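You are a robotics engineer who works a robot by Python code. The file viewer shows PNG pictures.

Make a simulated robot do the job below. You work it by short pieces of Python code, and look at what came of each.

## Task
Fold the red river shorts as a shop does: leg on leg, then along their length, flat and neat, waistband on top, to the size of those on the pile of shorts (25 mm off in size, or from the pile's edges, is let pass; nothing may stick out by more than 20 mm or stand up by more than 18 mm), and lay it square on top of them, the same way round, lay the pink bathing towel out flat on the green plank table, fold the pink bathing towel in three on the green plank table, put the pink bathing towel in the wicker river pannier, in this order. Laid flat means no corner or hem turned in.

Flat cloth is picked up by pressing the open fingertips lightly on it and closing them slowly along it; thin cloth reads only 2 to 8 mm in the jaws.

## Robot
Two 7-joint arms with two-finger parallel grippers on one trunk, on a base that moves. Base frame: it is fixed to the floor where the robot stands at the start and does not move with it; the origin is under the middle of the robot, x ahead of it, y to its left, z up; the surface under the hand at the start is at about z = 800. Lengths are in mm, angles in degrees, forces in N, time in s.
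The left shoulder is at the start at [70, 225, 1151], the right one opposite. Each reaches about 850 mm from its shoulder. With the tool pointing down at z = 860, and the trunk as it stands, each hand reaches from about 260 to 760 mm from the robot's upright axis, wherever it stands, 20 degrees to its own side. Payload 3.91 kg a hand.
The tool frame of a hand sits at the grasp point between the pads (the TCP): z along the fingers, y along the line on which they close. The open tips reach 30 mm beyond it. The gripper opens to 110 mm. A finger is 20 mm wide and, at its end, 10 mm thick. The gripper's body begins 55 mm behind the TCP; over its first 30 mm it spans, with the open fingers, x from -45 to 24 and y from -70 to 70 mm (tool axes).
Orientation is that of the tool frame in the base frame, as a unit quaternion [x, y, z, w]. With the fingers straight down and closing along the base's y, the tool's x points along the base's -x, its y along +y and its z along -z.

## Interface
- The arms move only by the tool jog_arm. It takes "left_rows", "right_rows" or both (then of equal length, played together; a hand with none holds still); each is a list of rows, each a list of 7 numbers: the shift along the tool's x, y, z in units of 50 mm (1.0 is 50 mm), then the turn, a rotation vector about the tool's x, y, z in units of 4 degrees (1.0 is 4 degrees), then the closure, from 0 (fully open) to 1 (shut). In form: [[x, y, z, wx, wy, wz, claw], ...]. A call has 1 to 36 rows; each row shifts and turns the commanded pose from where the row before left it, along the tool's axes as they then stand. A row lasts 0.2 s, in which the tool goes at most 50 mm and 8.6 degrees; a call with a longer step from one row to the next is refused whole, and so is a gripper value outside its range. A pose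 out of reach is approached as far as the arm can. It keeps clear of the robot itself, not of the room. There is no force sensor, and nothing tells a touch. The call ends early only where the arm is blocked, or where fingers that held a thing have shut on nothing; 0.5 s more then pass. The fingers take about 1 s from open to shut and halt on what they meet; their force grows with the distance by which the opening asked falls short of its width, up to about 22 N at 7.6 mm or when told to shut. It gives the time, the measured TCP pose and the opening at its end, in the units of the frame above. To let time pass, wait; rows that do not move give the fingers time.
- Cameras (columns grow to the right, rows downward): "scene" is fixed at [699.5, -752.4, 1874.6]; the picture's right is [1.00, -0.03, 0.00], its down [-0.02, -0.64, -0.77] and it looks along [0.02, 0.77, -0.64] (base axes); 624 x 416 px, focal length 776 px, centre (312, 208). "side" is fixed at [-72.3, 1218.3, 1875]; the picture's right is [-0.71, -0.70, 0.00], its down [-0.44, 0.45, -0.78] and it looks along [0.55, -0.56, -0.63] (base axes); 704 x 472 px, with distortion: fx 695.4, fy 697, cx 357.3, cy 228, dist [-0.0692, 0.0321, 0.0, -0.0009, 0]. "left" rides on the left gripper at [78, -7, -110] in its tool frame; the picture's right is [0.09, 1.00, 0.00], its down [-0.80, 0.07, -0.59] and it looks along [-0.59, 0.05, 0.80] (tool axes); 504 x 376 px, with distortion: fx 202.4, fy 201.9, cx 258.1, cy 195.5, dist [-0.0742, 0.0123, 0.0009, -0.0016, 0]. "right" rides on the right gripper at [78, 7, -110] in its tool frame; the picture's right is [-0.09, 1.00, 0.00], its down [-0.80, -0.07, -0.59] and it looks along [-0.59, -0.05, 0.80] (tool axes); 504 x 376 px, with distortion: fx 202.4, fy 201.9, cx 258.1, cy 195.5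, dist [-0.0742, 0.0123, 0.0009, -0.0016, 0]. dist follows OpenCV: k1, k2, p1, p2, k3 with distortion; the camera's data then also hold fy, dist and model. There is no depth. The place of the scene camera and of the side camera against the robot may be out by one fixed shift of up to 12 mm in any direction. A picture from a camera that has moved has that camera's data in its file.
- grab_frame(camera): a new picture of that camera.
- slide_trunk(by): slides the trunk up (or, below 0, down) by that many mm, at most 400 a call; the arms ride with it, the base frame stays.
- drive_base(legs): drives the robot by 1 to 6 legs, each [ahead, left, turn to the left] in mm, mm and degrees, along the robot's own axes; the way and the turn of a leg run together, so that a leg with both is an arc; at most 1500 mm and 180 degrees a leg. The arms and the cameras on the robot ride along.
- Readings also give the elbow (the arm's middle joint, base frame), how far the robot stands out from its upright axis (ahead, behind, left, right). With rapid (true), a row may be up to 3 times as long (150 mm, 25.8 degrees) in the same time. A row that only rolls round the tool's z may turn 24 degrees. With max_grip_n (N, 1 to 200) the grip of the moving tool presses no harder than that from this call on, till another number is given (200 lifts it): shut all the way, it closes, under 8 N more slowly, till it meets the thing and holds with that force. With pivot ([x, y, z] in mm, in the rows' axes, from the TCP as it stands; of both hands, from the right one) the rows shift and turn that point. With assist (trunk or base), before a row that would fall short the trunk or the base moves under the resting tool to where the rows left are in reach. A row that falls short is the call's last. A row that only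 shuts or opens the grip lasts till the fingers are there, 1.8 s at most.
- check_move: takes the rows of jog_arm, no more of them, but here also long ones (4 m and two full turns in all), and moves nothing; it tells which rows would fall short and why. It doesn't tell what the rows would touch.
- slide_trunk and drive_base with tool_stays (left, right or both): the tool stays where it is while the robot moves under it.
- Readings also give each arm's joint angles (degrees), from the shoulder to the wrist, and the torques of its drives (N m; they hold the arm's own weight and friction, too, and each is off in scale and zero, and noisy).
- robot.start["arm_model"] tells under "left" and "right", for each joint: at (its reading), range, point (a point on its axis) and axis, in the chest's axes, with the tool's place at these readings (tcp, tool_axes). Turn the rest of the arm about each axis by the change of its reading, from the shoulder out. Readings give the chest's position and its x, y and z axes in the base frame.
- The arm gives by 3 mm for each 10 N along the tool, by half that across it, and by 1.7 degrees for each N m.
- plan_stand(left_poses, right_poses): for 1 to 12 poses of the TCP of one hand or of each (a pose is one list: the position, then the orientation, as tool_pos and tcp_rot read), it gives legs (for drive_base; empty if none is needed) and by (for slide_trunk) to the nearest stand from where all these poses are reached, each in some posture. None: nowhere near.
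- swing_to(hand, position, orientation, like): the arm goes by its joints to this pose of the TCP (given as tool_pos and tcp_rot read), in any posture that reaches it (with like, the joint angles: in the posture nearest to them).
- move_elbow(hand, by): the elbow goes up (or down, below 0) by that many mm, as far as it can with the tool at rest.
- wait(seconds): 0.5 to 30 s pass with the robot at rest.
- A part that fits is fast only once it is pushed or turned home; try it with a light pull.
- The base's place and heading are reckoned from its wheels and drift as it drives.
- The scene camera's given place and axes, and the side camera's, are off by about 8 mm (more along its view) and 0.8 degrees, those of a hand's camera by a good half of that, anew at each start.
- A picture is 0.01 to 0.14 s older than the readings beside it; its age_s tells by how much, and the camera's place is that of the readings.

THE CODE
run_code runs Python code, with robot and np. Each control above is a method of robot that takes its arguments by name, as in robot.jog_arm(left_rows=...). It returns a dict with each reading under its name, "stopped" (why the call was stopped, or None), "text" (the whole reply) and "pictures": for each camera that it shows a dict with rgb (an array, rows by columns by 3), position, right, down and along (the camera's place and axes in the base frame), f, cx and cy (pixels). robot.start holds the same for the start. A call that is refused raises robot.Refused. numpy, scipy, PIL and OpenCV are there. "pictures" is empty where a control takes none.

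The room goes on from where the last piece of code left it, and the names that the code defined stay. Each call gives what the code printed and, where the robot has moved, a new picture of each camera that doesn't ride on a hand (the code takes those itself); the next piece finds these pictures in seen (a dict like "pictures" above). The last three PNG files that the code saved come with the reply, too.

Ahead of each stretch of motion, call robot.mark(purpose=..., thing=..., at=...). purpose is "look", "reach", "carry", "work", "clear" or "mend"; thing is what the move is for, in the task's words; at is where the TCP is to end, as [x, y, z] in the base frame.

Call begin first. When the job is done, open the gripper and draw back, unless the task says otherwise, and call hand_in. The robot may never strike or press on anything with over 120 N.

Request:
begin()

```text
The code runs in /workdir/runs/start0.
time_s: 0.0
left_tool_pos: [356.6, 367.7, 1166.7]
left_tcp_rot: [0.0, 1.0, -0.001, 0.0]
left_width: 110.1
left_joint angles: [8.3, 144.7, 10.2, 110.5, -83.8, 57.2, 115.0]
left_joint torques: [6.95, 6.93, 4.26, -5.4, 0.02, -0.02, 0.03]
left_elbow: [54.0, 395.0, 1398.0]
right_tool_pos: [374.7, -26.8, 1052.2]
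right_tcp_rot: [0.0, 1.0, 0.0, 0.0]
right_width: 110.1
right_joint angles: [160.6, 9.2, -131.6, 118.2, -33.1, 50.2, -161.0]
right_joint torques: [10.23, 4.87, 2.68, -6.77, -0.1, 0.0, -0.04]
right_elbow: [181.0, -258.0, 1428.0]
trunk travel left (down, up): [-646.0, 294.0]
robot x, y, heading: [0.7, 0.8, -0.3]
stands out: [420.0, 260.0, 470.0, 330.0]
chest position: [3.1, 1.5, 1150.7]
chest axes: [[1.0, 0.0, -0.0027], [0.0, 1.0, -0.0013], [0.0027, 0.0013, 1.0]]
at 0 s; pictures: scene, side
```

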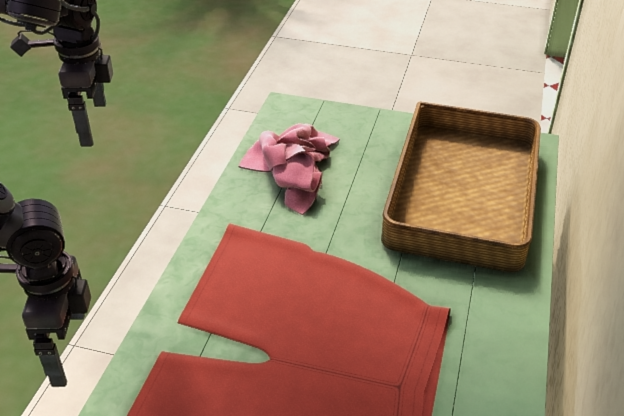

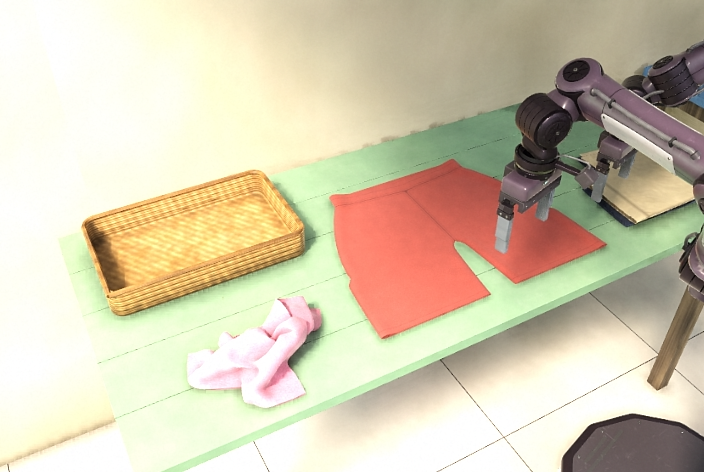

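```python
import numpy as np, cv2
from PIL import Image
print(robot.start.keys())
print(robot.start['arm_model'])
P={}
for c in ['scene','side','left','right']:
    r=robot.grab_frame(camera=c)
    P[c]=r['pictures'][c]
    print(c,{k:(v if k!='rgb' else v.shape) for k,v in P[c].items()})
def save(im,name,s=2):
    Image.fromarray(im).resize((int(im.shape[1]*s),int(im.shape[0]*s)),Image.LANCZOS).save(name)
save(P['left']['rgb'],'l.png');save(P['right']['rgb'],'r.png');save(P['side']['rgb'],'s.png')
```

```text
dict_keys(['stopped', 'text', 'time_s', 'left_tool_pos', 'left_tcp_rot', 'left_width', 'left_joint angles', 'left_joint torques', 'left_elbow', 'right_tool_pos', 'right_tcp_rot', 'right_width', 'right_joint angles', 'right_joint torques', 'right_elbow', 'trunk travel left (down, up)', 'robot x, y, heading', 'stands out', 'chest position', 'chest axes', 'pictures', 'arm_model'])
{'left': {'at': [8.25, 144.73, 10.17, 110.52, -83.8, 57.25, 114.96], 'range': [[-66.0, 170.0], [-23.0, 147.0], [-147.0, 147.0], [2.0, 144.0], [-84.0, 84.0], [-115.0, 115.0], [-172.0, 172.0]], 'point': [[66.9, 153.5, 0.6], [66.9, 223.5, 0.7], [56.2, 275.4, 73.4], [50.3, 393.6, 248.1], [322.6, 307.2, 249.4], [349.4, 364.4, 209.1], [349.7, 364.5, 154.1]], 'axis': [[0.0, -1.0, -0.0013], [0.9893, -0.0002, 0.1462], [0.1194, -0.5764, -0.8084], [0.2578, 0.8043, -0.5355], [-0.2243, -0.4892, -0.8428], [-0.9065, 0.4222, -0.0038], [-0.0048, -0.0014, 1.0]], 'slides': [False, False, False, False, False, False, False], 'tcp': [350.3, 364.7, 19.1], 'tool_axes': [[-1.0, 0.0002, -0.0048], [0.0002, 1.0, 0.0014], [0.0048, 0.0014, -1.0]]}, 'right': {'at': [160.64, 9.21, -131.59, 118.19, -33.09, 50.24, -161.0], 'range': [[-66.0, 170.0], [-23.0, 147.0], [-147.0, 147.0], [2.0, 144.0], [-84.0, 84.0], [-115.0, 115.0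], [-172.0, 172.0]], 'point': [[66.9, -156.5, 0.2], [66.9, -226.5, 0.1], [96.1, -241.0, 84.0], [177.6, -260.1, 277.6], [313.3, -48.7, 141.3], [368.0, -29.9, 93.7], [368.3, -29.8, 38.7]], 'axis': [[0.0, -1.0, -0.0013], [0.9444, 0.0004, -0.3289], [0.3247, -0.1612, 0.932], [-0.6714, 0.6548, 0.3471], [0.6009, 0.2067, 0.7722], [-0.3256, 0.9455, 0.0003], [0.005, 0.002, -1.0]], 'slides': [False, False, False, False, False, False, False], 'tcp': [369.0, -29.5, -96.3], 'tool_axes': [[-1.0, -0.0001, -0.005], [-0.0001, 1.0, 0.002], [0.005, 0.002, -1.0]]}}
scene {'position': array([ 699.5, -752.4, 1874.6]), 'right': array([ 0.9997, -0.0257,  0.    ]), 'down': array([-0.0165, -0.6431, -0.7656]), 'along': array([ 0.0197,  0.7654, -0.6433]), 'f': 776.3, 'cx': 312.0, 'cy': 208.0, 'age_s': 0.093, 'rgb': (416, 624, 3)}
side {'position': array([ -72.3, 1218.3, 1875. ]), 'right': array([-0.7141, -0.7   ,  0.    ]), 'down': array([-0.4377,  0.4465, -0.7804]), 'along': array([ 0.5463, -0.5573, -0.6253]), 'f': 695.4, 'cx': 357.3, 'cy': 228.0, 'fy': 697.0, 'dist': array([-0.0692,  0.0321,  0.    , -0.0009,  0.    ]), 'model': 'radial', 'age_s': 0.112, 'rgb': (472, 704, 3)}
left {'position': array([ 278.2,  361.2, 1276.8]), 'right': array([-0.0881,  0.9961, -0.0011]), 'down': array([0.8006, 0.0715, 0.5949]), 'along': array([ 0.5927,  0.0516, -0.8038]), 'f': 202.4, 'cx': 258.1, 'cy': 195.5, 'fy': 201.9, 'dist': array([-0.0742,  0.0123,  0.0009, -0.0016,  0.    ]), 'model': 'radial', 'age_s': 0.05, 'rgb': (376, 504, 3)}
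right {'position': array([ 296.9,  -20.6, 1162.5]), 'right': array([ 8.750e-02,  9.961e-01, -4.000e-04]), 'down': array([ 0.8005, -0.0701,  0.5952]), 'along': array([ 0.5929, -0.0524, -0.8036]), 'f': 202.4, 'cx': 258.1, 'cy': 195.5, 'fy': 201.9, 'dist': array([-0.0742,  0.0123,  0.0009, -0.0016,  0.    ]), 'model': 'radial', 'age_s': 0.05, 'rgb': (376, 504, 3)}
at 0 s; pictures: l.png, r.png, s.png
```

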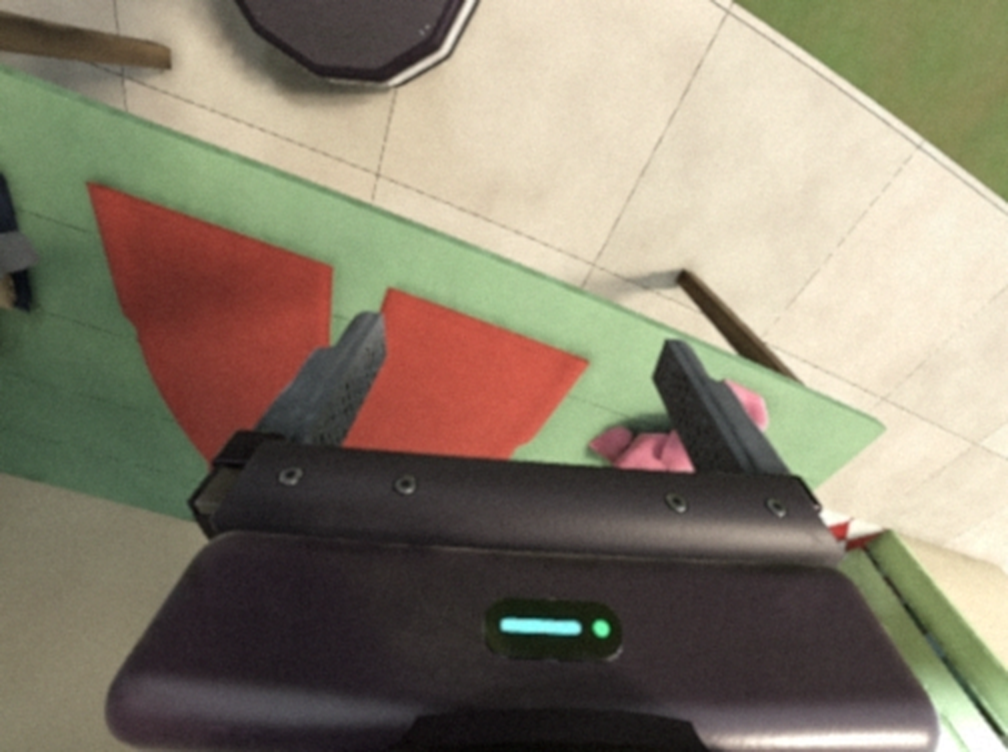

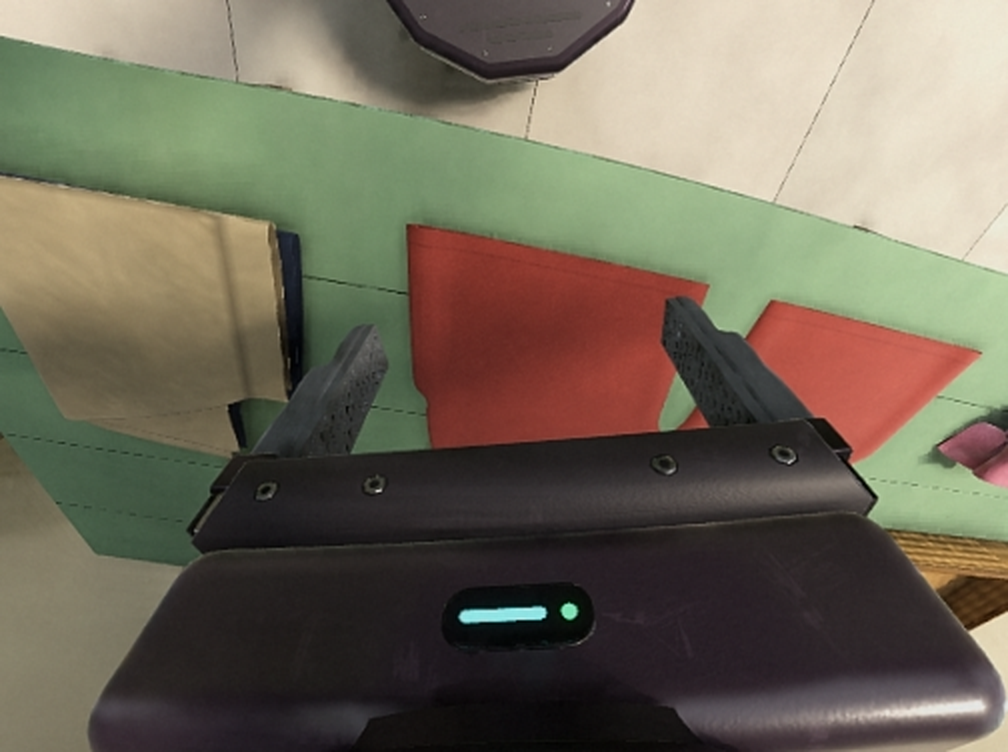

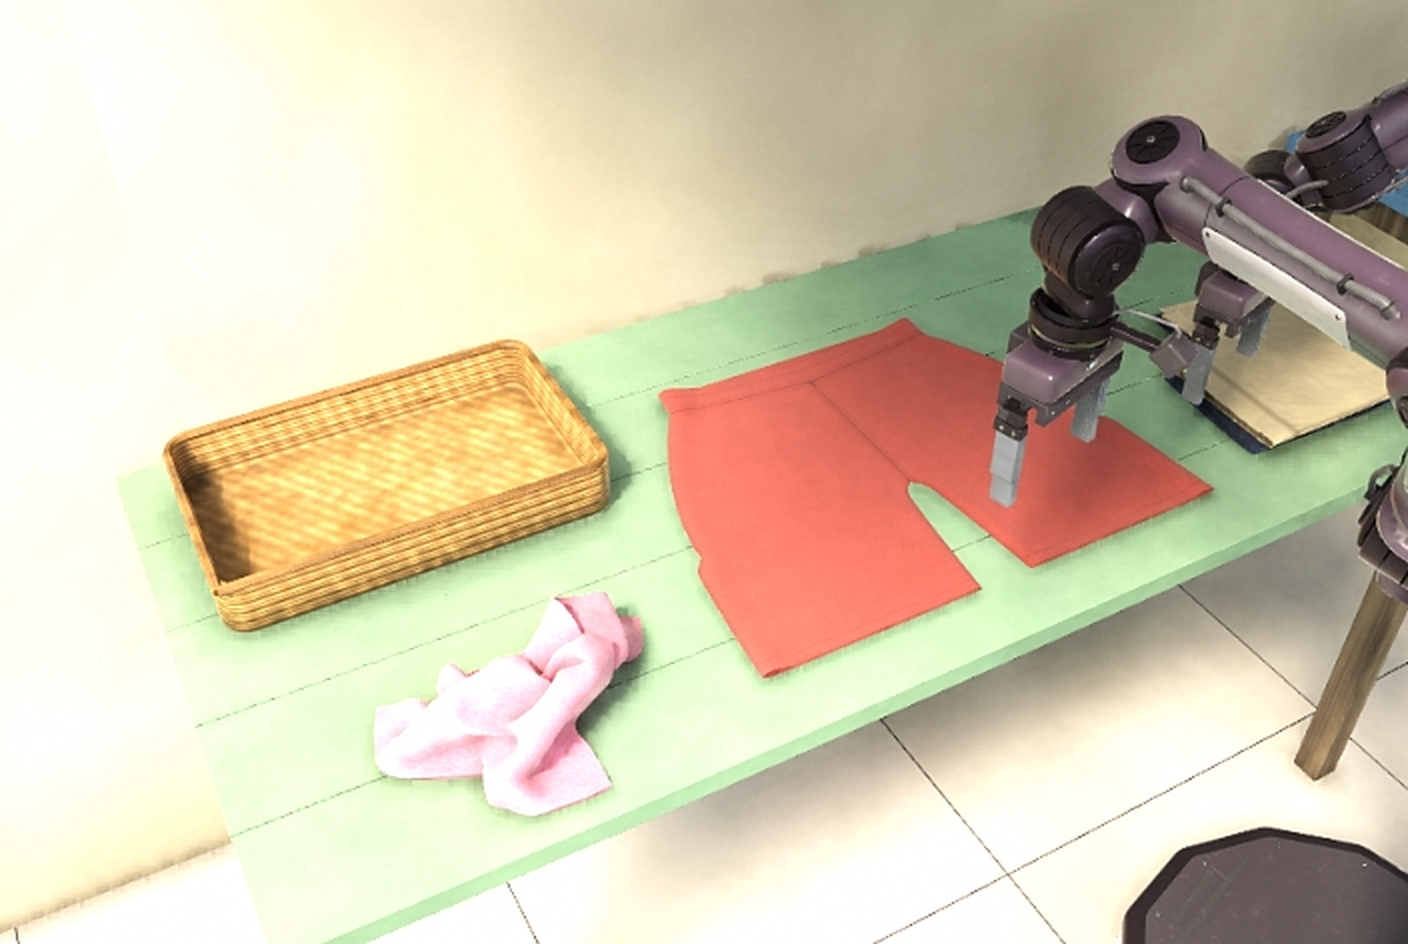

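```python
def K(c):
    return np.array([[c['f'],0,c['cx']],[0,c.get('fy',c['f']),c['cy']],[0,0,1.]]), np.array(c.get('dist',np.zeros(5)),float)
def Rc(c):
    R=np.array([c['right'],c['down'],c['along']],float)
    u,s,vt=np.linalg.svd(R); return u@vt
def proj(c,X):
    X=np.asarray(X,float); sh=X.shape
    Y=(X.reshape(-1,3)-c['position'])@Rc(c).T
    k,d=K(c)
    x=Y[:,0]/Y[:,2]; y=Y[:,1]/Y[:,2]; r2=x*x+y*y
    rad=1+d[0]*r2+d[1]*r2**2+d[4]*r2**3
    xd=x*rad+2*d[2]*x*y+d[3]*(r2+2*x*x); yd=y*rad+d[2]*(r2+2*y*y)+2*d[3]*x*y
    uv=np.stack([k[0,0]*xd+k[0,2],k[1,1]*yd+k[1,2]],-1)
    uv[(Y[:,2]<=0)|(r2>4)]=-1000
    return uv.reshape(sh[:-1]+(2,))
def ray(c,uv):
    k,d=K(c)
    p=cv2.undistortPointsIter(np.array([[uv]],float),k,d,None,None,(cv2.TERM_CRITERIA_COUNT|cv2.TERM_CRITERIA_EPS,100,1e-9))[0,0]
    v=Rc(c).T@np.array([p[0],p[1],1.]); return v/np.linalg.norm(v)
def hit(c,uv,z=800):
    v=ray(c,uv); return c['position']+v*(z-c['position'][2])/v[2]
def tri(obs):
    A=np.zeros((3,3));b=np.zeros(3)
    for c,uv in obs:
        v=ray(c,uv);M=np.eye(3)-np.outer(v,v);A+=M;b+=M@c['position']
    X=np.linalg.solve(A,b)
    return X,[round(float(np.linalg.norm(np.cross(ray(c,uv),X-c['position']))),1) for c,uv in obs]
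def ortho(c,z=800,xr=(150,1200),yr=(-900,1000),s=0.7,grid=100,name=None):
    # picture: up = +x, left = +y
    W=int((yr[1]-yr[0])*s);H=int((xr[1]-xr[0])*s)
    yy=yr[1]-(np.arange(W)+.5)/s; xx=xr[1]-(np.arange(H)+.5)/s
    X=np.stack([np.repeat(xx[:,None],W,1),np.repeat(yy[None],H,0),np.full((H,W),z)],-1)
    uv=proj(c,X).astype(np.float32)
    im=cv2.remap(c['rgb'],uv[...,0],uv[...,1],cv2.INTER_CUBIC)
    if grid:
        ov=im.copy()
        for x in range(int(np.ceil(xr[0]/grid))*grid,xr[1]+1,grid):
            r=int((xr[1]-x)*s); cv2.line(ov,(0,r),(W,r),(0,0,255),1); cv2.putText(im,str(x),(2,r-2),0,0.4,(0,0,255),1);cv2.putText(ov,str(x),(2,r-2),0,0.4,(0,0,255),1)
        for y in range(int(np.ceil(yr[0]/grid))*grid,yr[1]+1,grid):
            q=int((yr[1]-y)*s); cv2.line(ov,(q,0),(q,H),(0,0,255),1); cv2.putText(im,str(y),(q+2,12),0,0.4,(0,0,255),1);cv2.putText(ov,str(y),(q+2,12),0,0.4,(0,0,255),1)
        im=cv2.addWeighted(im,.7,ov,.3,0)
    if name: Image.fromarray(im).save(name)
    return im
P0=dict(P)
print(tri([(P['scene'],(229,224)),(P['side'],(383,338)),(P['left'],(293.5,181)),(P['right'],(490,176))]))
print(tri([(P['scene'],(178,322)),(P['side'],(490,294.5)),(P['left'],(194.5,144)),(P['right'],(386,150))]))
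print(tri([(P['scene'],(161,351)),(P['side'],(515.5,283.5)),(P['left'],(166,133.5)),(P['right'],(354.5,142.5))]))
print(tri([(P['side'],(607,245)),(P['left'],(43.5,91)),(P['right'],(203.5,112))]))
print(tri([(P['left'],(43.5,91)),(P['right'],(203.5,112))]))
print(tri([(P['left'],(293.5,181)),(P['right'],(490,176))]))
ortho(P['scene'],name='a.png');ortho(P['side'],name='b.png');ortho(P['right'],name='c.png');
```

```text
(array([562.31836143, 484.35576515, 802.6157442 ]), [8.3, 9.6, 5.8, 8.5])
(array([483.50896168, 218.72216541, 795.39483722]), [8.1, 10.2, 2.7, 6.2])
(array([461.79472265, 150.26714164, 796.36957881]), [8.9, 11.0, 1.9, 5.3])
(array([ 382.60712423, -122.09186995,  795.26731557]), [8.2, 3.2, 5.3])
(array([ 379.33390353, -124.90571179,  791.32181727]), [0.9, 0.9])
(array([559.52821531, 484.08617291, 804.91287887]), [7.0, 7.0])
at 0 s; pictures: a.png, b.png, c.png
```

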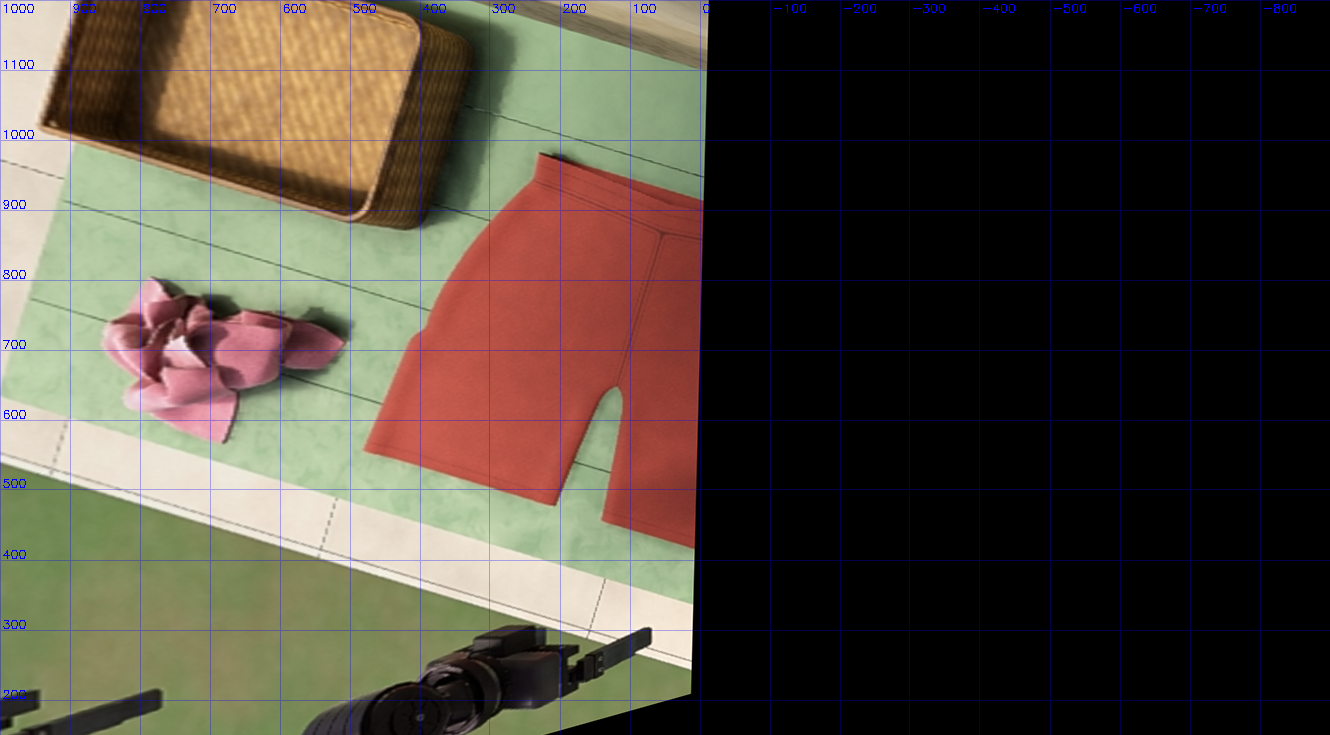

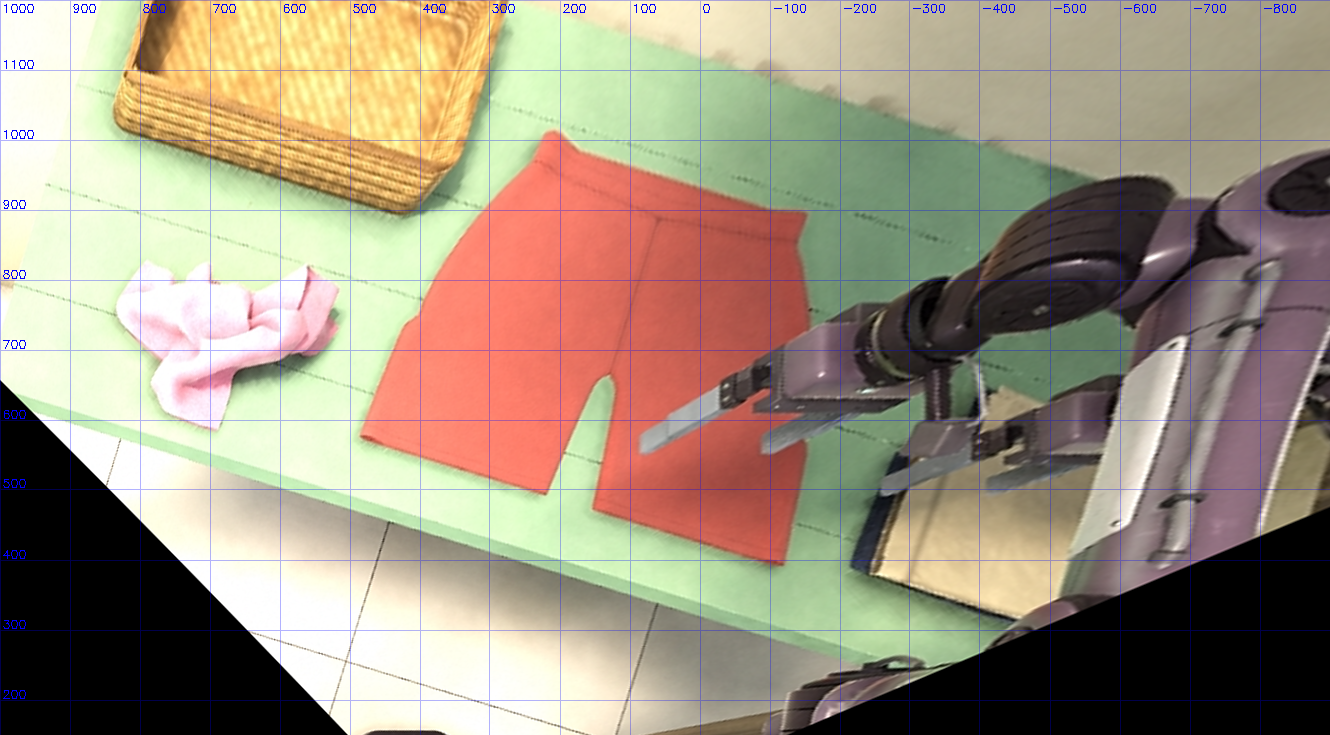

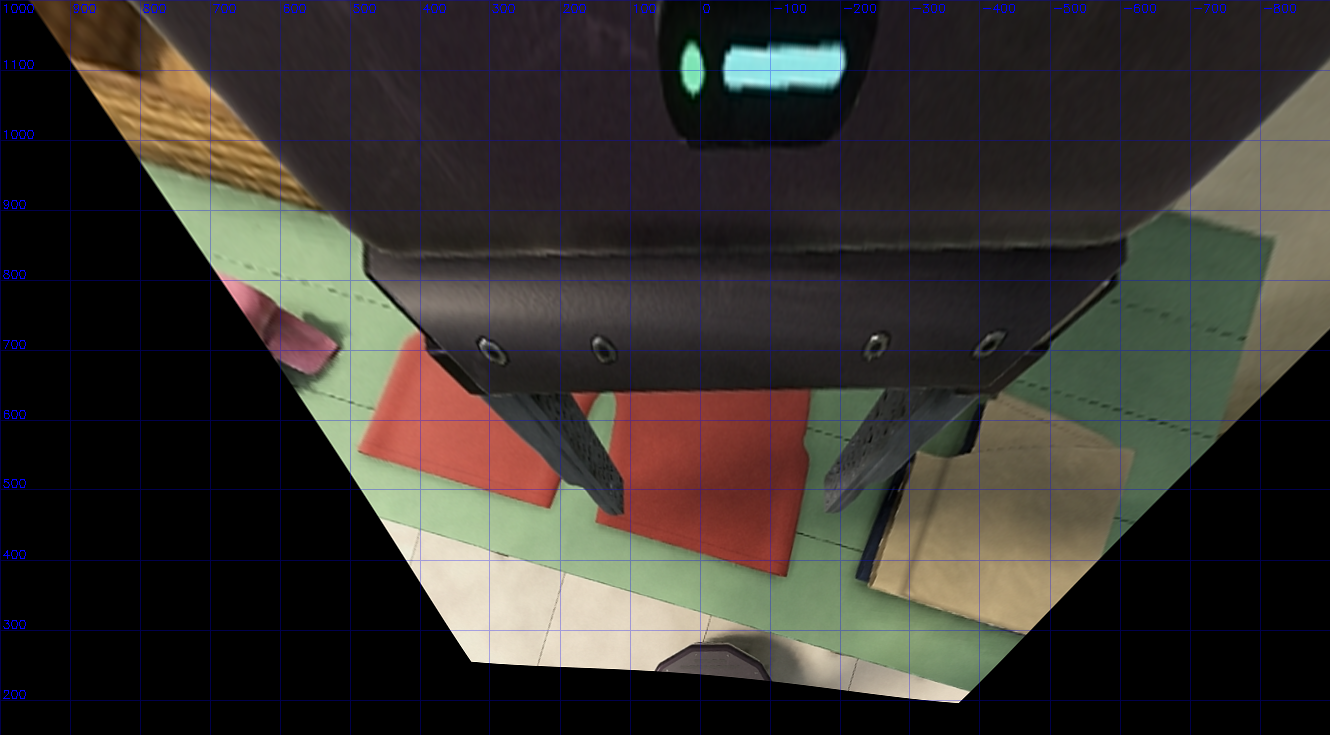

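```python
TH=np.radians(-16.3)
U=np.array([np.cos(TH),np.sin(TH),0]);V=np.array([-np.sin(TH),np.cos(TH),0]);Z=np.array([0,0,1.])
def B(u,v,z): return u*U+v*V+z*Z
def T(X): X=np.asarray(X,float); return np.stack([X@U,X@V,X@Z],-1)
def tortho(c,z=800,ur=(250,1150),vr=(-700,1250),s=0.7,grid=100,name=None,gain=1):
    W=int((vr[1]-vr[0])*s);H=int((ur[1]-ur[0])*s)
    vv=vr[1]-(np.arange(W)+.5)/s; uu=ur[1]-(np.arange(H)+.5)/s
    X=uu[:,None,None]*U+vv[None,:,None]*V+z*Z
    uv=proj(c,X).astype(np.float32)
    im=cv2.remap(c['rgb'],uv[...,0],uv[...,1],cv2.INTER_CUBIC)
    if gain!=1: im=np.clip(im*float(gain),0,255).astype(np.uint8)
    if grid:
        ov=im.copy()
        for x in range(int(np.ceil(ur[0]/grid))*grid,ur[1]+1,grid):
            r=int((ur[1]-x)*s); cv2.line(ov,(0,r),(W,r),(0,0,255),1)
            for q in (im,ov): cv2.putText(q,str(x),(2,r-2),0,0.4,(0,0,255),1)
        for y in range(int(np.ceil(vr[0]/grid))*grid,vr[1]+1,grid):
            r=int((vr[1]-y)*s); cv2.line(ov,(r,0),(r,H),(0,0,255),1)
            for q in (im,ov): cv2.putText(q,str(y),(r+2,12),0,0.4,(0,0,255),1)
        im=cv2.addWeighted(im,.75,ov,.25,0)
    if name: Image.fromarray(im).save(name)
    return im
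def crop(c,x0,y0,x1,y1,s,name,gain=1):
    im=np.clip(c['rgb'][y0:y1,x0:x1]*float(gain),0,255).astype(np.uint8); save(im,name,s)
tortho(P['right'],z=825,ur=(300,800),vr=(-600,0),s=1.8,grid=50,name='a.png',gain=1.3)
crop(P['right'],0,60,200,260,5,'b.png',1.3)
crop(P['side'],560,90,704,250,6,'c.png')
```

```text
at 0 s; pictures: a.png, b.png, c.png
```

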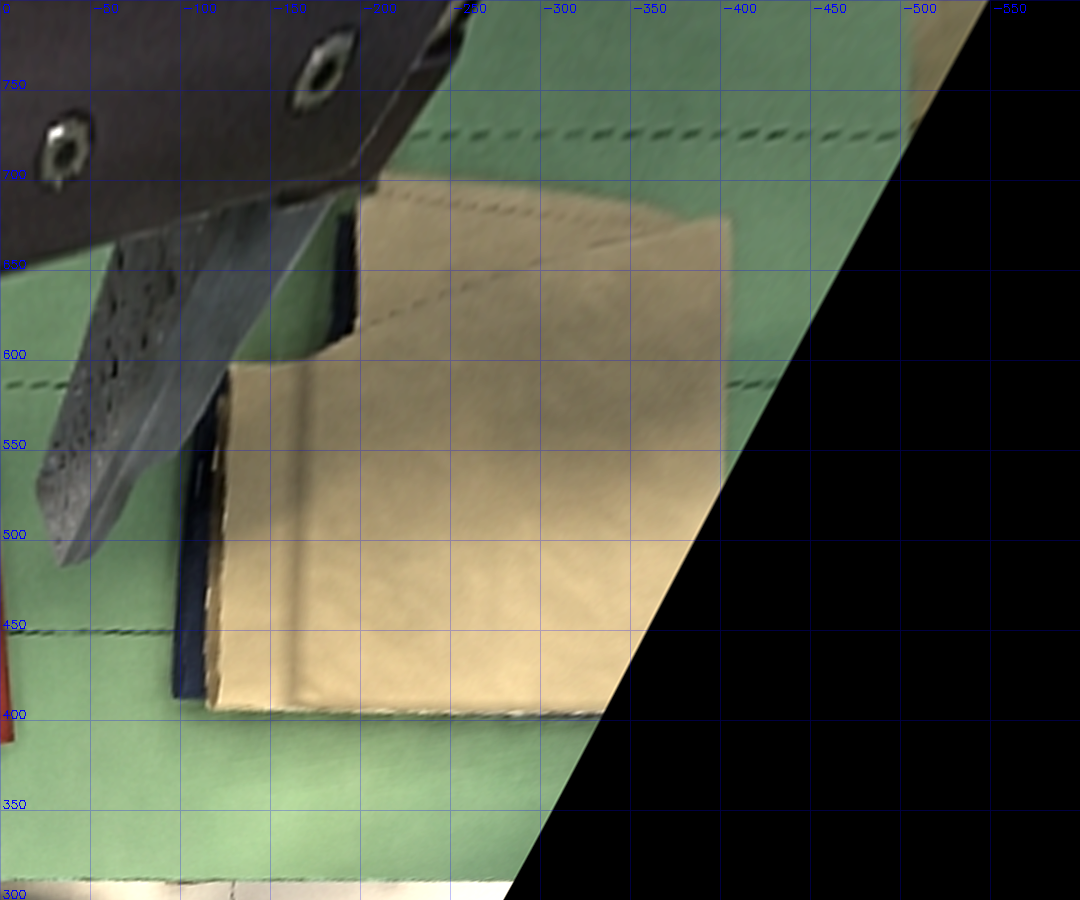

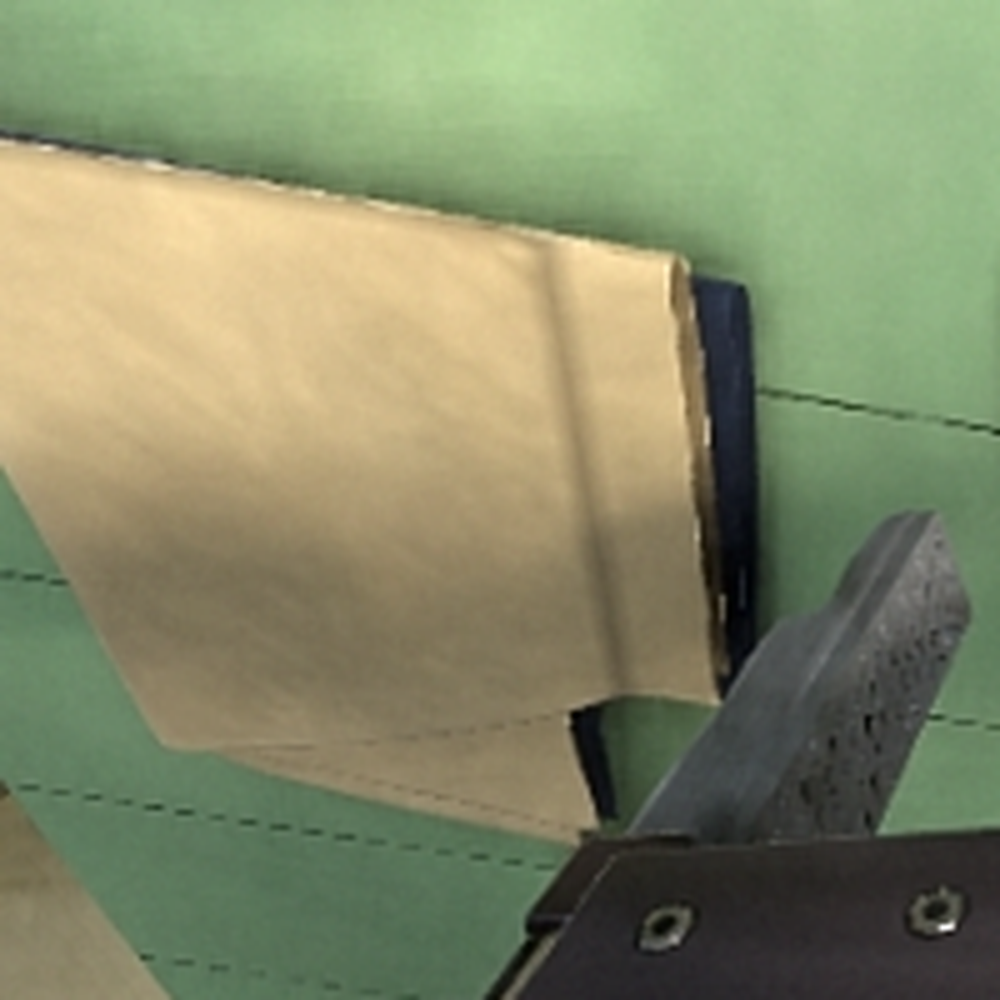

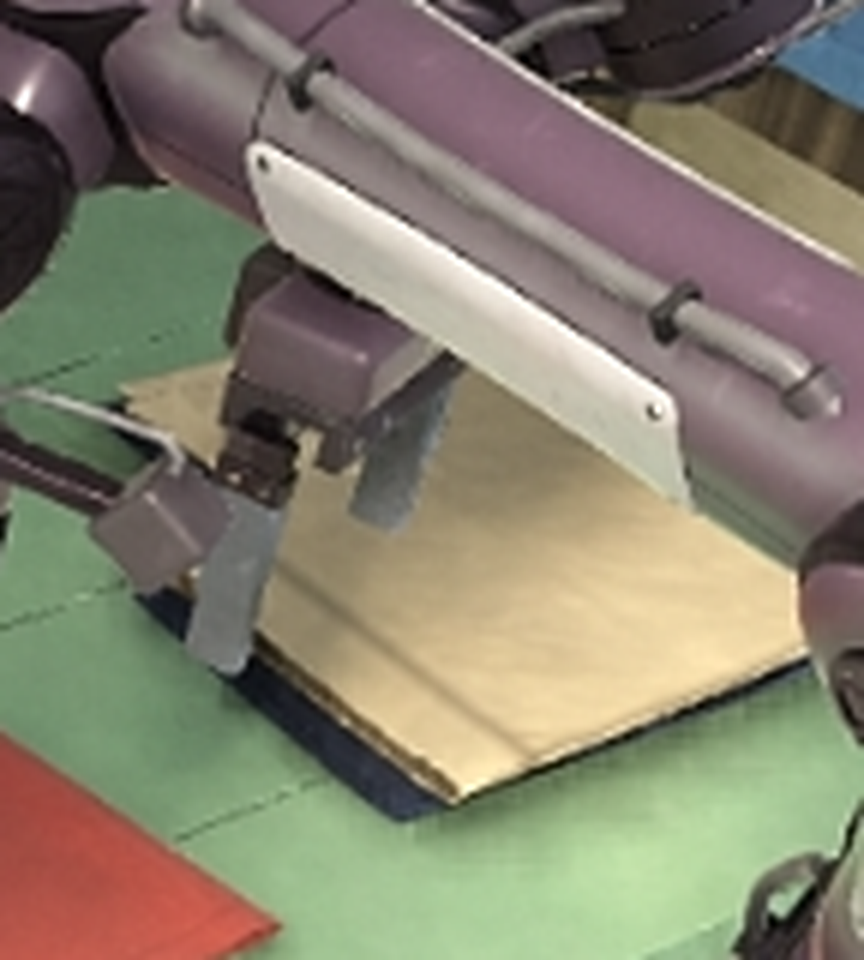

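```python
tortho(P['scene'],z=800,ur=(280,1200),vr=(100,1250),s=1.1,grid=50,name='a.png')
tortho(P['side'],z=800,ur=(280,1200),vr=(-300,800),s=1.1,grid=50,name='b.png')
a=tortho(P['right'],z=800,ur=(280,700),vr=(-300,800),s=1.1,grid=50)
b=tortho(P['left'],z=800,ur=(280,700),vr=(-300,800),s=1.1,grid=50)
Image.fromarray(np.vstack([a,b])).save('c.png')
```

```text
at 0 s; pictures: a.png, b.png, c.png
```

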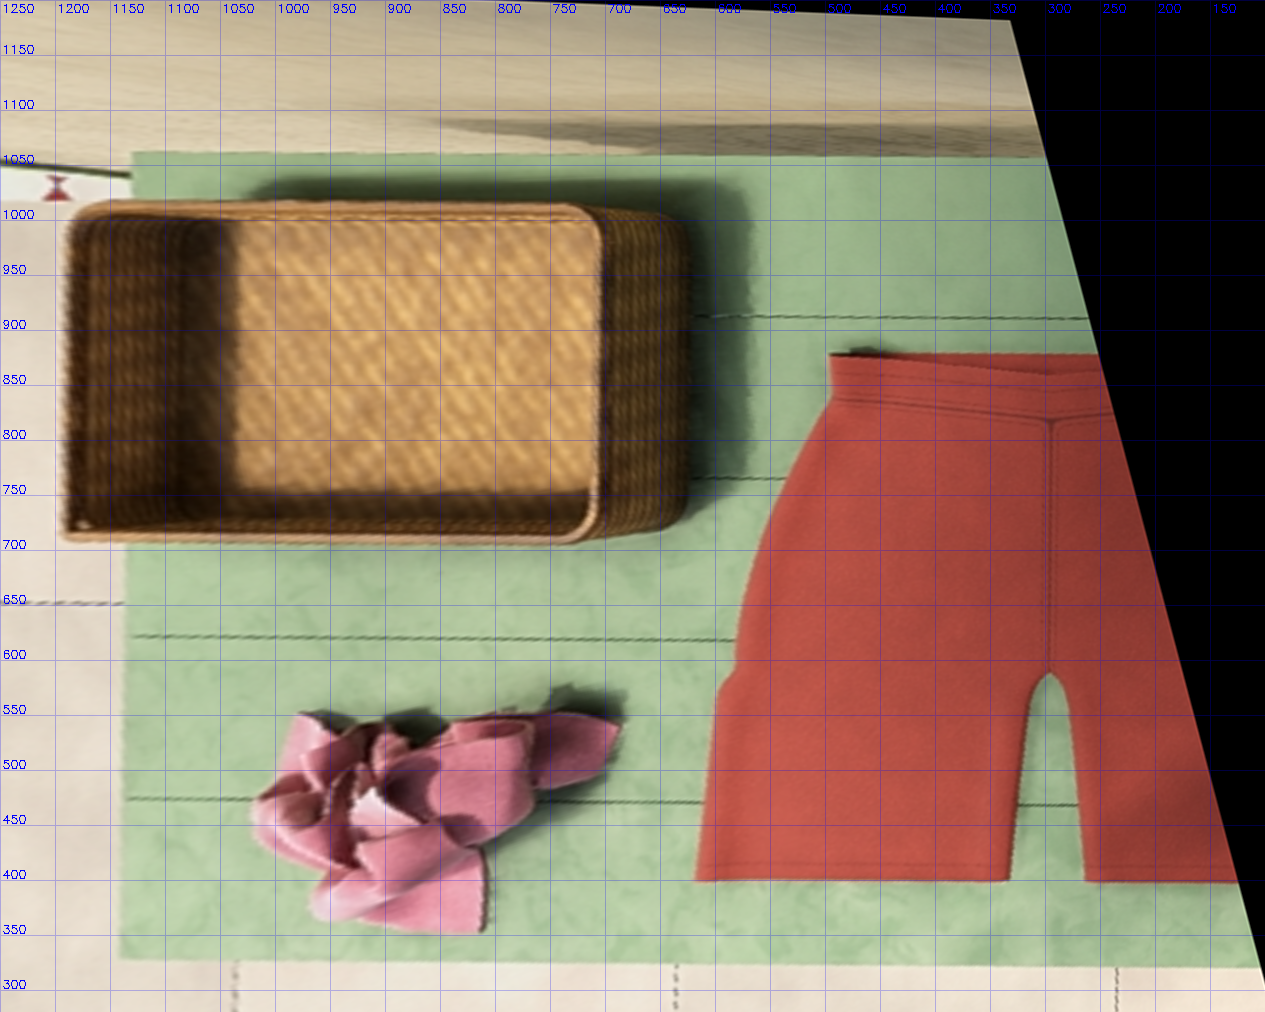

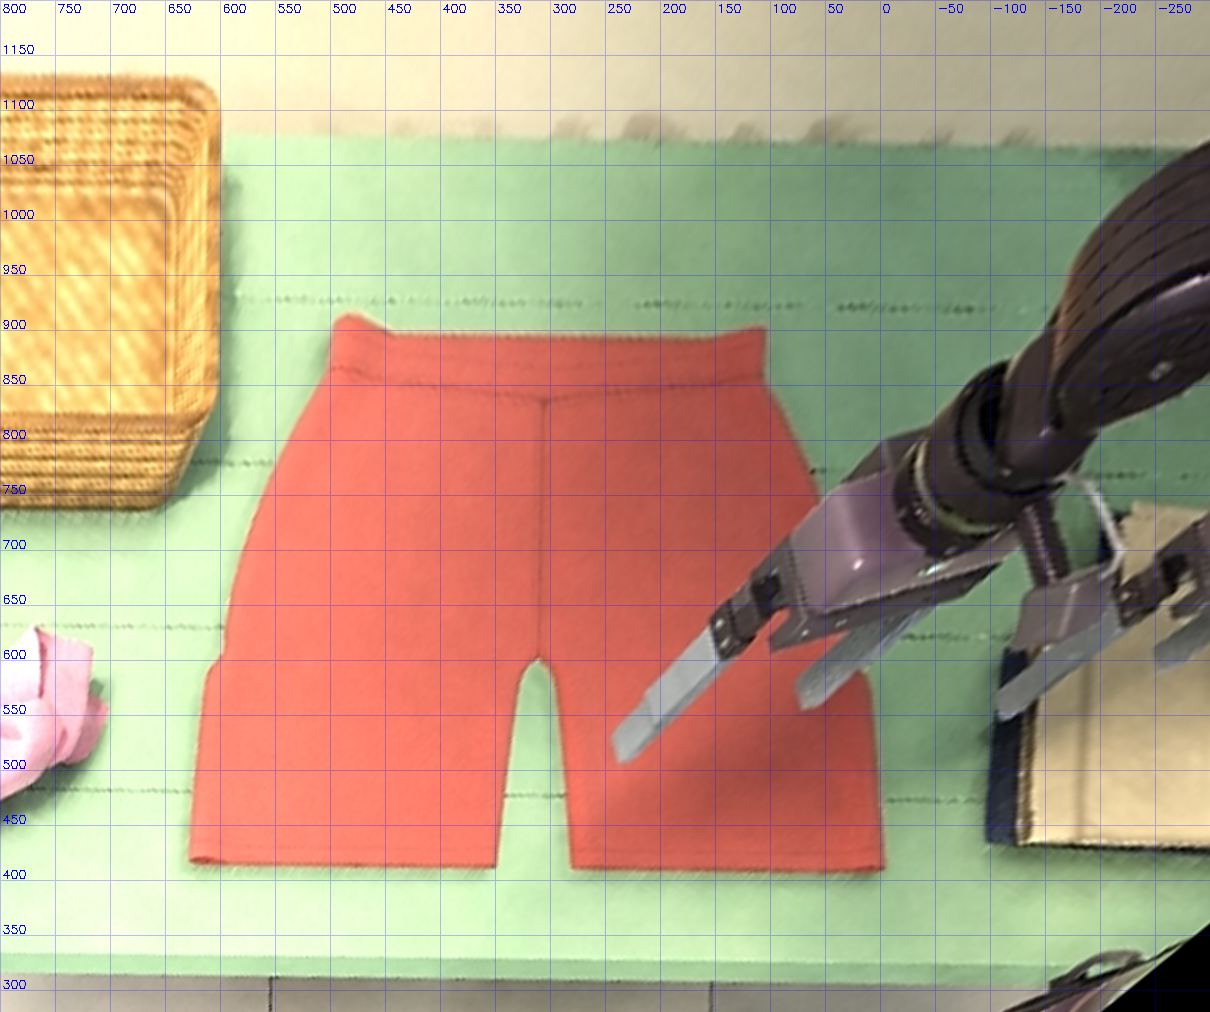

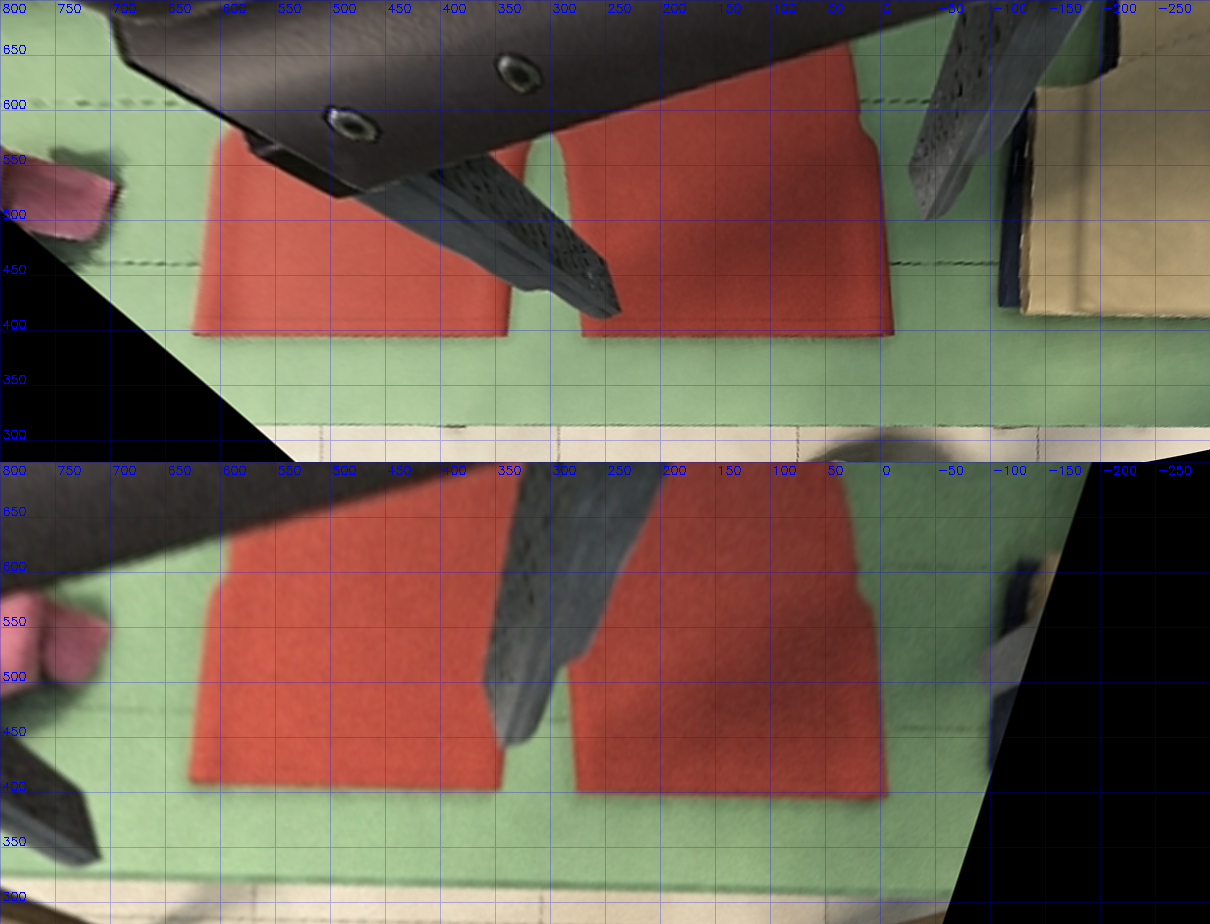

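```python
from scipy.spatial.transform import Rotation as Ro, Slerp
from scipy.optimize import least_squares
AM=robot.start['arm_model']
def fk(h,q,full=False):
    m=AM[h]; R=np.eye(3);t=np.zeros(3);pts=[];axs=[]
    for i in range(7):
        a=np.array(m['axis'][i]);a=a/np.linalg.norm(a);p=np.array(m['point'][i])
        pts.append(R@p+t);axs.append(R@a)
        th=np.radians(q[i]-m['at'][i]);Kx=np.array([[0,-a[2],a[1]],[a[2],0,-a[0]],[-a[1],a[0],0]])
        Ri=np.eye(3)+np.sin(th)*Kx+(1-np.cos(th))*Kx@Kx
        t=t+R@(p-Ri@p);R=R@Ri
    tp=R@np.array(m['tcp'])+t; tr=R@np.array(m['tool_axes']).T
    return (tp,tr,np.array(pts),np.array(axs)) if full else (tp,tr)
def ik(h,p,R,q0,it=60,marg=3):
    rg=np.array(AM[h]['range']);lo=rg[:,0]+marg;hi=rg[:,1]-marg;q=np.clip(np.array(q0,float),lo,hi)
    for k in range(it):
        tp,tr,pts,axs=fk(h,q,True)
        e=np.r_[p-tp,200*Ro.from_matrix(R@tr.T).as_rotvec()]
        if np.linalg.norm(e)<0.3:break
        J=np.vstack([np.cross(axs,tp-pts).T,200*axs.T])
        act=np.ones(7)
        for _ in range(3):
            Ja=J*act; dq=np.degrees(Ja.T@np.linalg.solve(Ja@Ja.T+100*np.eye(6),e))
            bad=((q<=lo)&(dq<0))|((q>=hi)&(dq>0))
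            if not bad.any():break
            act[bad]=0
        mx=np.abs(dq).max()
        if mx>15:dq*=15/mx
        q=np.clip(q+dq,lo,hi)
    return q,np.linalg.norm(e)
for h in ['left','right']:
    tp,tr,pts,axs=fk(h,AM[h]['at'],True)
    print(h,[round(np.linalg.norm(pts[i+1]-pts[i])) for i in range(6)],np.linalg.norm(tp-pts[5]),np.linalg.norm(pts[3]-pts[1]),np.linalg.norm(pts[5]-pts[3]))
    print(np.round(fk(h,np.zeros(7),True)[2]),np.round(fk(h,np.zeros(7),True)[3],2),fk(h,np.zeros(7)))
# the base as seen
for z in (150,200,250,300):
    print(z,np.round(tri([(P['left'],(160,37)),(P['right'],(246,39))])[0]),np.round(hit(P['side'],(563,458),z)),np.round(hit(P['side'],(635,414),z)))
print(proj(P['side'],np.array([[0,0,250],[0,0,800],[100,0,800],[200,0,800],[0,100,800]])))
```

```text
left [70, 90, 211, 286, 75, 55] 190.0023684062912 300.6930827272221 303.0419937896396
[[  67.  154.    1.]
 [  67.  224.    1.]
 [  67.  224.  -89.]
 [  88.  224. -299.]
 [  69.  224. -584.]
 [  69.  224. -659.]
 [  69.  224. -714.]] [[ 0. -1. -0.]
 [ 1. -0.  0.]
 [-0. -0.  1.]
 [-0. -1. -0.]
 [ 1. -0.  0.]
 [-0. -1. -0.]
 [-0. -0.  1.]] (array([  69.2209688 ,  224.454535  , -849.23952337]), array([[-1.00000780e+00,  2.05756588e-05,  2.73616887e-03],
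       [ 1.67636281e-05,  1.00000044e+00,  1.06354325e-03],
       [-2.73642995e-03,  1.06263131e-03, -1.00000819e+00]]))
right [70, 90, 211, 286, 75, 55] 190.00305260705682 300.64879843431936 350.8039480963691
[[  67. -156.    0.]
 [  67. -227.    0.]
 [  67. -226.  -90.]
 [  88. -226. -300.]
 [  68. -226. -585.]
 [  69. -226. -660.]
 [  69. -225. -715.]] [[ 0. -1. -0.]
 [-1. -0. -0.]
 [ 0.  0. -1.]
 [-0. -1. -0.]
 [-1.  0. -0.]
 [-0. -1. -0.]
 [ 0.  0. -1.]] (array([  69.20068052, -225.25156957, -849.87437904]), array([[-1.00000899e+00,  2.75884101e-05,  2.64983761e-03],
       [ 2.11121315e-05,  1.00000112e+00,  1.32925776e-03],
       [-2.64960661e-03,  1.32981892e-03, -1.00001011e+00]]))
150 [252. -62. 218.] [289.  16. 150.] [ 212. -267.  150.]
200 [252. -62. 218.] [279.  50. 200.] [ 204. -224.  200.]
250 [252. -62. 218.] [268.  85. 250.] [ 195. -181.  250.]
300 [252. -62. 218.] [258. 120. 300.] [ 187. -138.  300.]
[[671.16070136 500.10786173]
 [748.84834592 357.04103596]
 [702.06836278 331.99552502]
 [658.23503097 308.55021512]
 [729.82873314 385.34228633]]
at 0 s; pictures: none, as the robot has not moved
```

```python
import time
MT=np.stack([U,V,Z],1)   # table -> base
R0=np.diag([-1.,1,-1])
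def rot(ax,d): return Ro.from_euler(ax,d,degrees=True).as_matrix()
def RT(yaw=0,beta=0,alpha=0):
    # table frame: yaw about z, then beta (fingers toward +u), then alpha (fingers toward +v)
    return rot('x',alpha)@rot('y',-beta)@rot('z',yaw)@R0
def tochest(p,R,st):
    u,v,ph,zc=st; M=rot('z',ph)
    return M.T@(np.array(p,float)-[u,v,zc]),M.T@R
def segd(a,b,c,d):
    s=np.linspace(0,1,9)[:,None]; A=a+(b-a)*s; C=c+(d-c)*s
    return np.min(np.linalg.norm(A[:,None]-C[None],axis=2))
def caps(h,q):
    tp,tr,pts,_=fk(h,q,True)
    return [(pts[1],pts[3],55),(pts[3],pts[4],48),(pts[4],pts[5],48),(pts[5],tp-85*tr[:,2],45),(tp-75*tr[:,2]-55*tr[:,1],tp-75*tr[:,2]+55*tr[:,1],38),(tp-115*tr[:,2]+80*tr[:,0],tp-140*tr[:,2]+30*tr[:,0],30)]
def clear(ql,qr):
    A=caps('left',ql);Bc=caps('right',qr)
    return min(segd(a,b,c,d)-r-s for a,b,r in A for c,d,s in Bc)
def torso(h,q):
    A=caps(h,q)[1:]
    return min(min(segd(a,b,np.array([0,0,-600.]),np.array([0,0,100.]))-r-110, segd(a,b,np.array([40,-130,0.]),np.array([40,130,0.]))-r-80) for a,b,r in A)
def margin(h,q):
    rg=np.array(AM[h]['range']);return np.min(np.minimum(q-rg[:,0],rg[:,1]-q))
rng=np.random.default_rng(0)
def sols(h,p,R,n=14):
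    rg=np.array(AM[h]['range']);out=[]
    for k in range(n):
        q,e=ik(h,p,R,rg[:,0]+(rg[:,1]-rg[:,0])*(0.15+0.7*rng.random(7)),40)
        if e<1: out.append(q)
    return out
def evalpair(L,Rr,st,n=14):
    sl=sols('left',*tochest(*L,st),n);sr=sols('right',*tochest(*Rr,st),n)
    if not sl or not sr: return (len(sl),len(sr))
    cs=np.array([[min(clear(a,b),torso('left',a),torso('right',b)) for b in sr] for a in sl])
    i,j=np.unravel_index(cs.argmax(),cs.shape)
    return len(sl),len(sr),round(cs.max()),round(np.median(cs)),np.round(sl[i]),np.round(sr[j])
t=time.time()
for st in [(140,400,10,1200),(140,400,20,1200),(140,450,10,1200)]:
    print('start',st,evalpair(((440,595,830),RT()),((845,485,826),RT(0,30)),st,10))
for st in [(140,80,10,1200),(140,80,20,1200),(140,0,10,1200),(140,130,0,1200)]:
    print('end',st,evalpair(((440,15,840),RT(0,0,15)),((845,125,836),RT(0,30,15)),st,10))
print(time.time()-t)
```

```text
start (140, 400, 10, 1200) (3, 5, 154, 106, array([  95.,   39., -119.,  125.,  -66.,  -11.,  162.]), array([ 58.,   0., -51.,  40., -36., -58.,  86.]))
start (140, 400, 20, 1200) (2, 7, 154, 154, array([  90.,   28., -113.,  116.,  -70.,   -9.,  157.]), array([ 64.,  18., -68.,  53., -56., -47., 121.]))
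start (140, 450, 10, 1200) (5, 7, 124, 98, array([  88.,   31., -111.,  122.,  -72.,  -13.,  169.]), array([ 64.,  10., -66.,  47., -51., -47., 108.]))
end (140, 80, 10, 1200) (0, 5)
end (140, 80, 20, 1200) (0, 6)
end (140, 0, 10, 1200) (0, 8)
end (140, 130, 0, 1200) (0, 5)
1.1516530513763428
at 0 s; pictures: none, as the robot has not moved
```

```python
t=time.time()
def best(h,p,R,n=12):
    s=sols(h,np.array(p,float),R,n)
    s=[q for q in s if torso(h,q)>-10]
    return len(s)
for zc in (1100,1200,1300):
    print('zc',zc)
    for x in (700,600,500,400,350,300,260):
        print(x,[best('left',(x,y,840-zc),RT(),10) for y in (700,600,500,400,300,200,100,0,-100,-200)])
print(time.time()-t)
```

```text
zc 1100
700 [0, 0, 0, 6, 2, 2, 2, 0, 0, 0]
600 [0, 4, 6, 3, 2, 1, 2, 5, 0, 0]
500 [2, 5, 6, 4, 3, 2, 2, 0, 6, 0]
400 [8, 4, 3, 4, 3, 0, 0, 0, 0, 0]
350 [7, 3, 5, 5, 5, 6, 1, 0, 0, 0]
300 [7, 6, 2, 5, 2, 0, 1, 0, 0, 0]
260 [6, 6, 4, 6, 0, 0, 0, 0, 3, 0]
zc 1200
700 [0, 0, 0, 0, 3, 5, 0, 0, 0, 0]
600 [0, 0, 4, 4, 9, 4, 6, 3, 0, 0]
500 [0, 6, 6, 5, 3, 5, 8, 5, 3, 0]
400 [4, 9, 8, 6, 2, 2, 0, 2, 3, 0]
350 [8, 8, 8, 3, 5, 3, 0, 0, 5, 0]
300 [9, 8, 6, 7, 8, 4, 0, 0, 2, 4]
260 [8, 5, 7, 6, 6, 2, 2, 1, 1, 4]
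zc 1300
700 [0, 0, 0, 0, 0, 0, 0, 0, 0, 0]
600 [0, 0, 5, 6, 6, 6, 7, 6, 0, 0]
500 [0, 5, 4, 6, 6, 5, 7, 6, 5, 0]
400 [5, 7, 6, 5, 7, 7, 5, 7, 6, 0]
350 [7, 6, 7, 4, 4, 3, 2, 3, 4, 0]
300 [7, 6, 8, 4, 5, 3, 2, 3, 8, 4]
260 [6, 7, 10, 8, 6, 4, 5, 2, 9, 4]
16.275721311569214
at 0 s; pictures: none, as the robot has not moved
```

```python
t=time.time()
for zc in (1280,):
  for st in [(140,400,10,zc),(140,440,10,zc),(140,400,20,zc),(140,400,0,zc)]:
    print('start',st,evalpair(((440,595,830),RT()),((828,485,829),RT(0,35)),st,14))
  for st in [(140,100,10,zc),(140,100,20,zc),(140,50,10,zc),(140,140,10,zc),(140,100,0,zc)]:
    print('end',st,evalpair(((440,15,840),RT(0,0,10)),((828,125,839),RT(0,35,10)),st,14))
print(time.time()-t)
```

```text
start (140, 400, 10, 1280) (7, 6, 154, 113, array([  88.,   33., -128.,  115.,  -54.,  -17.,  156.]), array([ 44.,  -3., -46.,  41.,  -1., -54.,  55.]))
start (140, 440, 10, 1280) (8, 9, 129, 98, array([ 56.,  36., -90., 110., -79., -32., 151.]), array([ 37.,   1., -39.,  51.,   4., -56.,  44.]))
start (140, 400, 20, 1280) (7, 11, 154, 91, array([ 59.,  31., -91., 103., -79., -30., 140.]), array([ 35.,  10., -39.,  59.,   1., -61.,  54.]))
start (140, 400, 0, 1280) (10, 0)
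end (140, 100, 10, 1280) (4, 11, 29, -78, array([  12.,   -8.,  -69.,   86.,   11., -107.,   48.]), array([ 50.,  17., -64.,  57., -29., -41.,  99.]))
end (140, 100, 20, 1280) (6, 8, 16, -47, array([  22.,  -20.,  -90.,   69.,   66., -111.,    3.]), array([ 44.,  33., -59.,  70., -31., -44., 105.]))
end (140, 50, 10, 1280) (5, 10, 46, -62, array([  14.,    0.,  -72.,   94.,   28., -109.,   33.]), array([  73.,    6., -110.,   46.,  -34.,  -21.,  143.]))
end (140, 140, 10, 1280) (8, 11, 27, -70, array([  23.,  -20.,  -86.,   67.,   66., -111.,    8.]), array([  69.,   24., -100.,   62.,  -32.,  -26.,  131.]))
end (140, 100, 0, 1280) (6, 10, 42, -49, array([   7.,   -4.,  -57.,   93.,   -5., -108.,   62.]), array([  72.,   -4., -111.,   37.,  -32.,  -15.,  135.]))
2.371785879135132
at 0 s; pictures: none, as the robot has not moved
```

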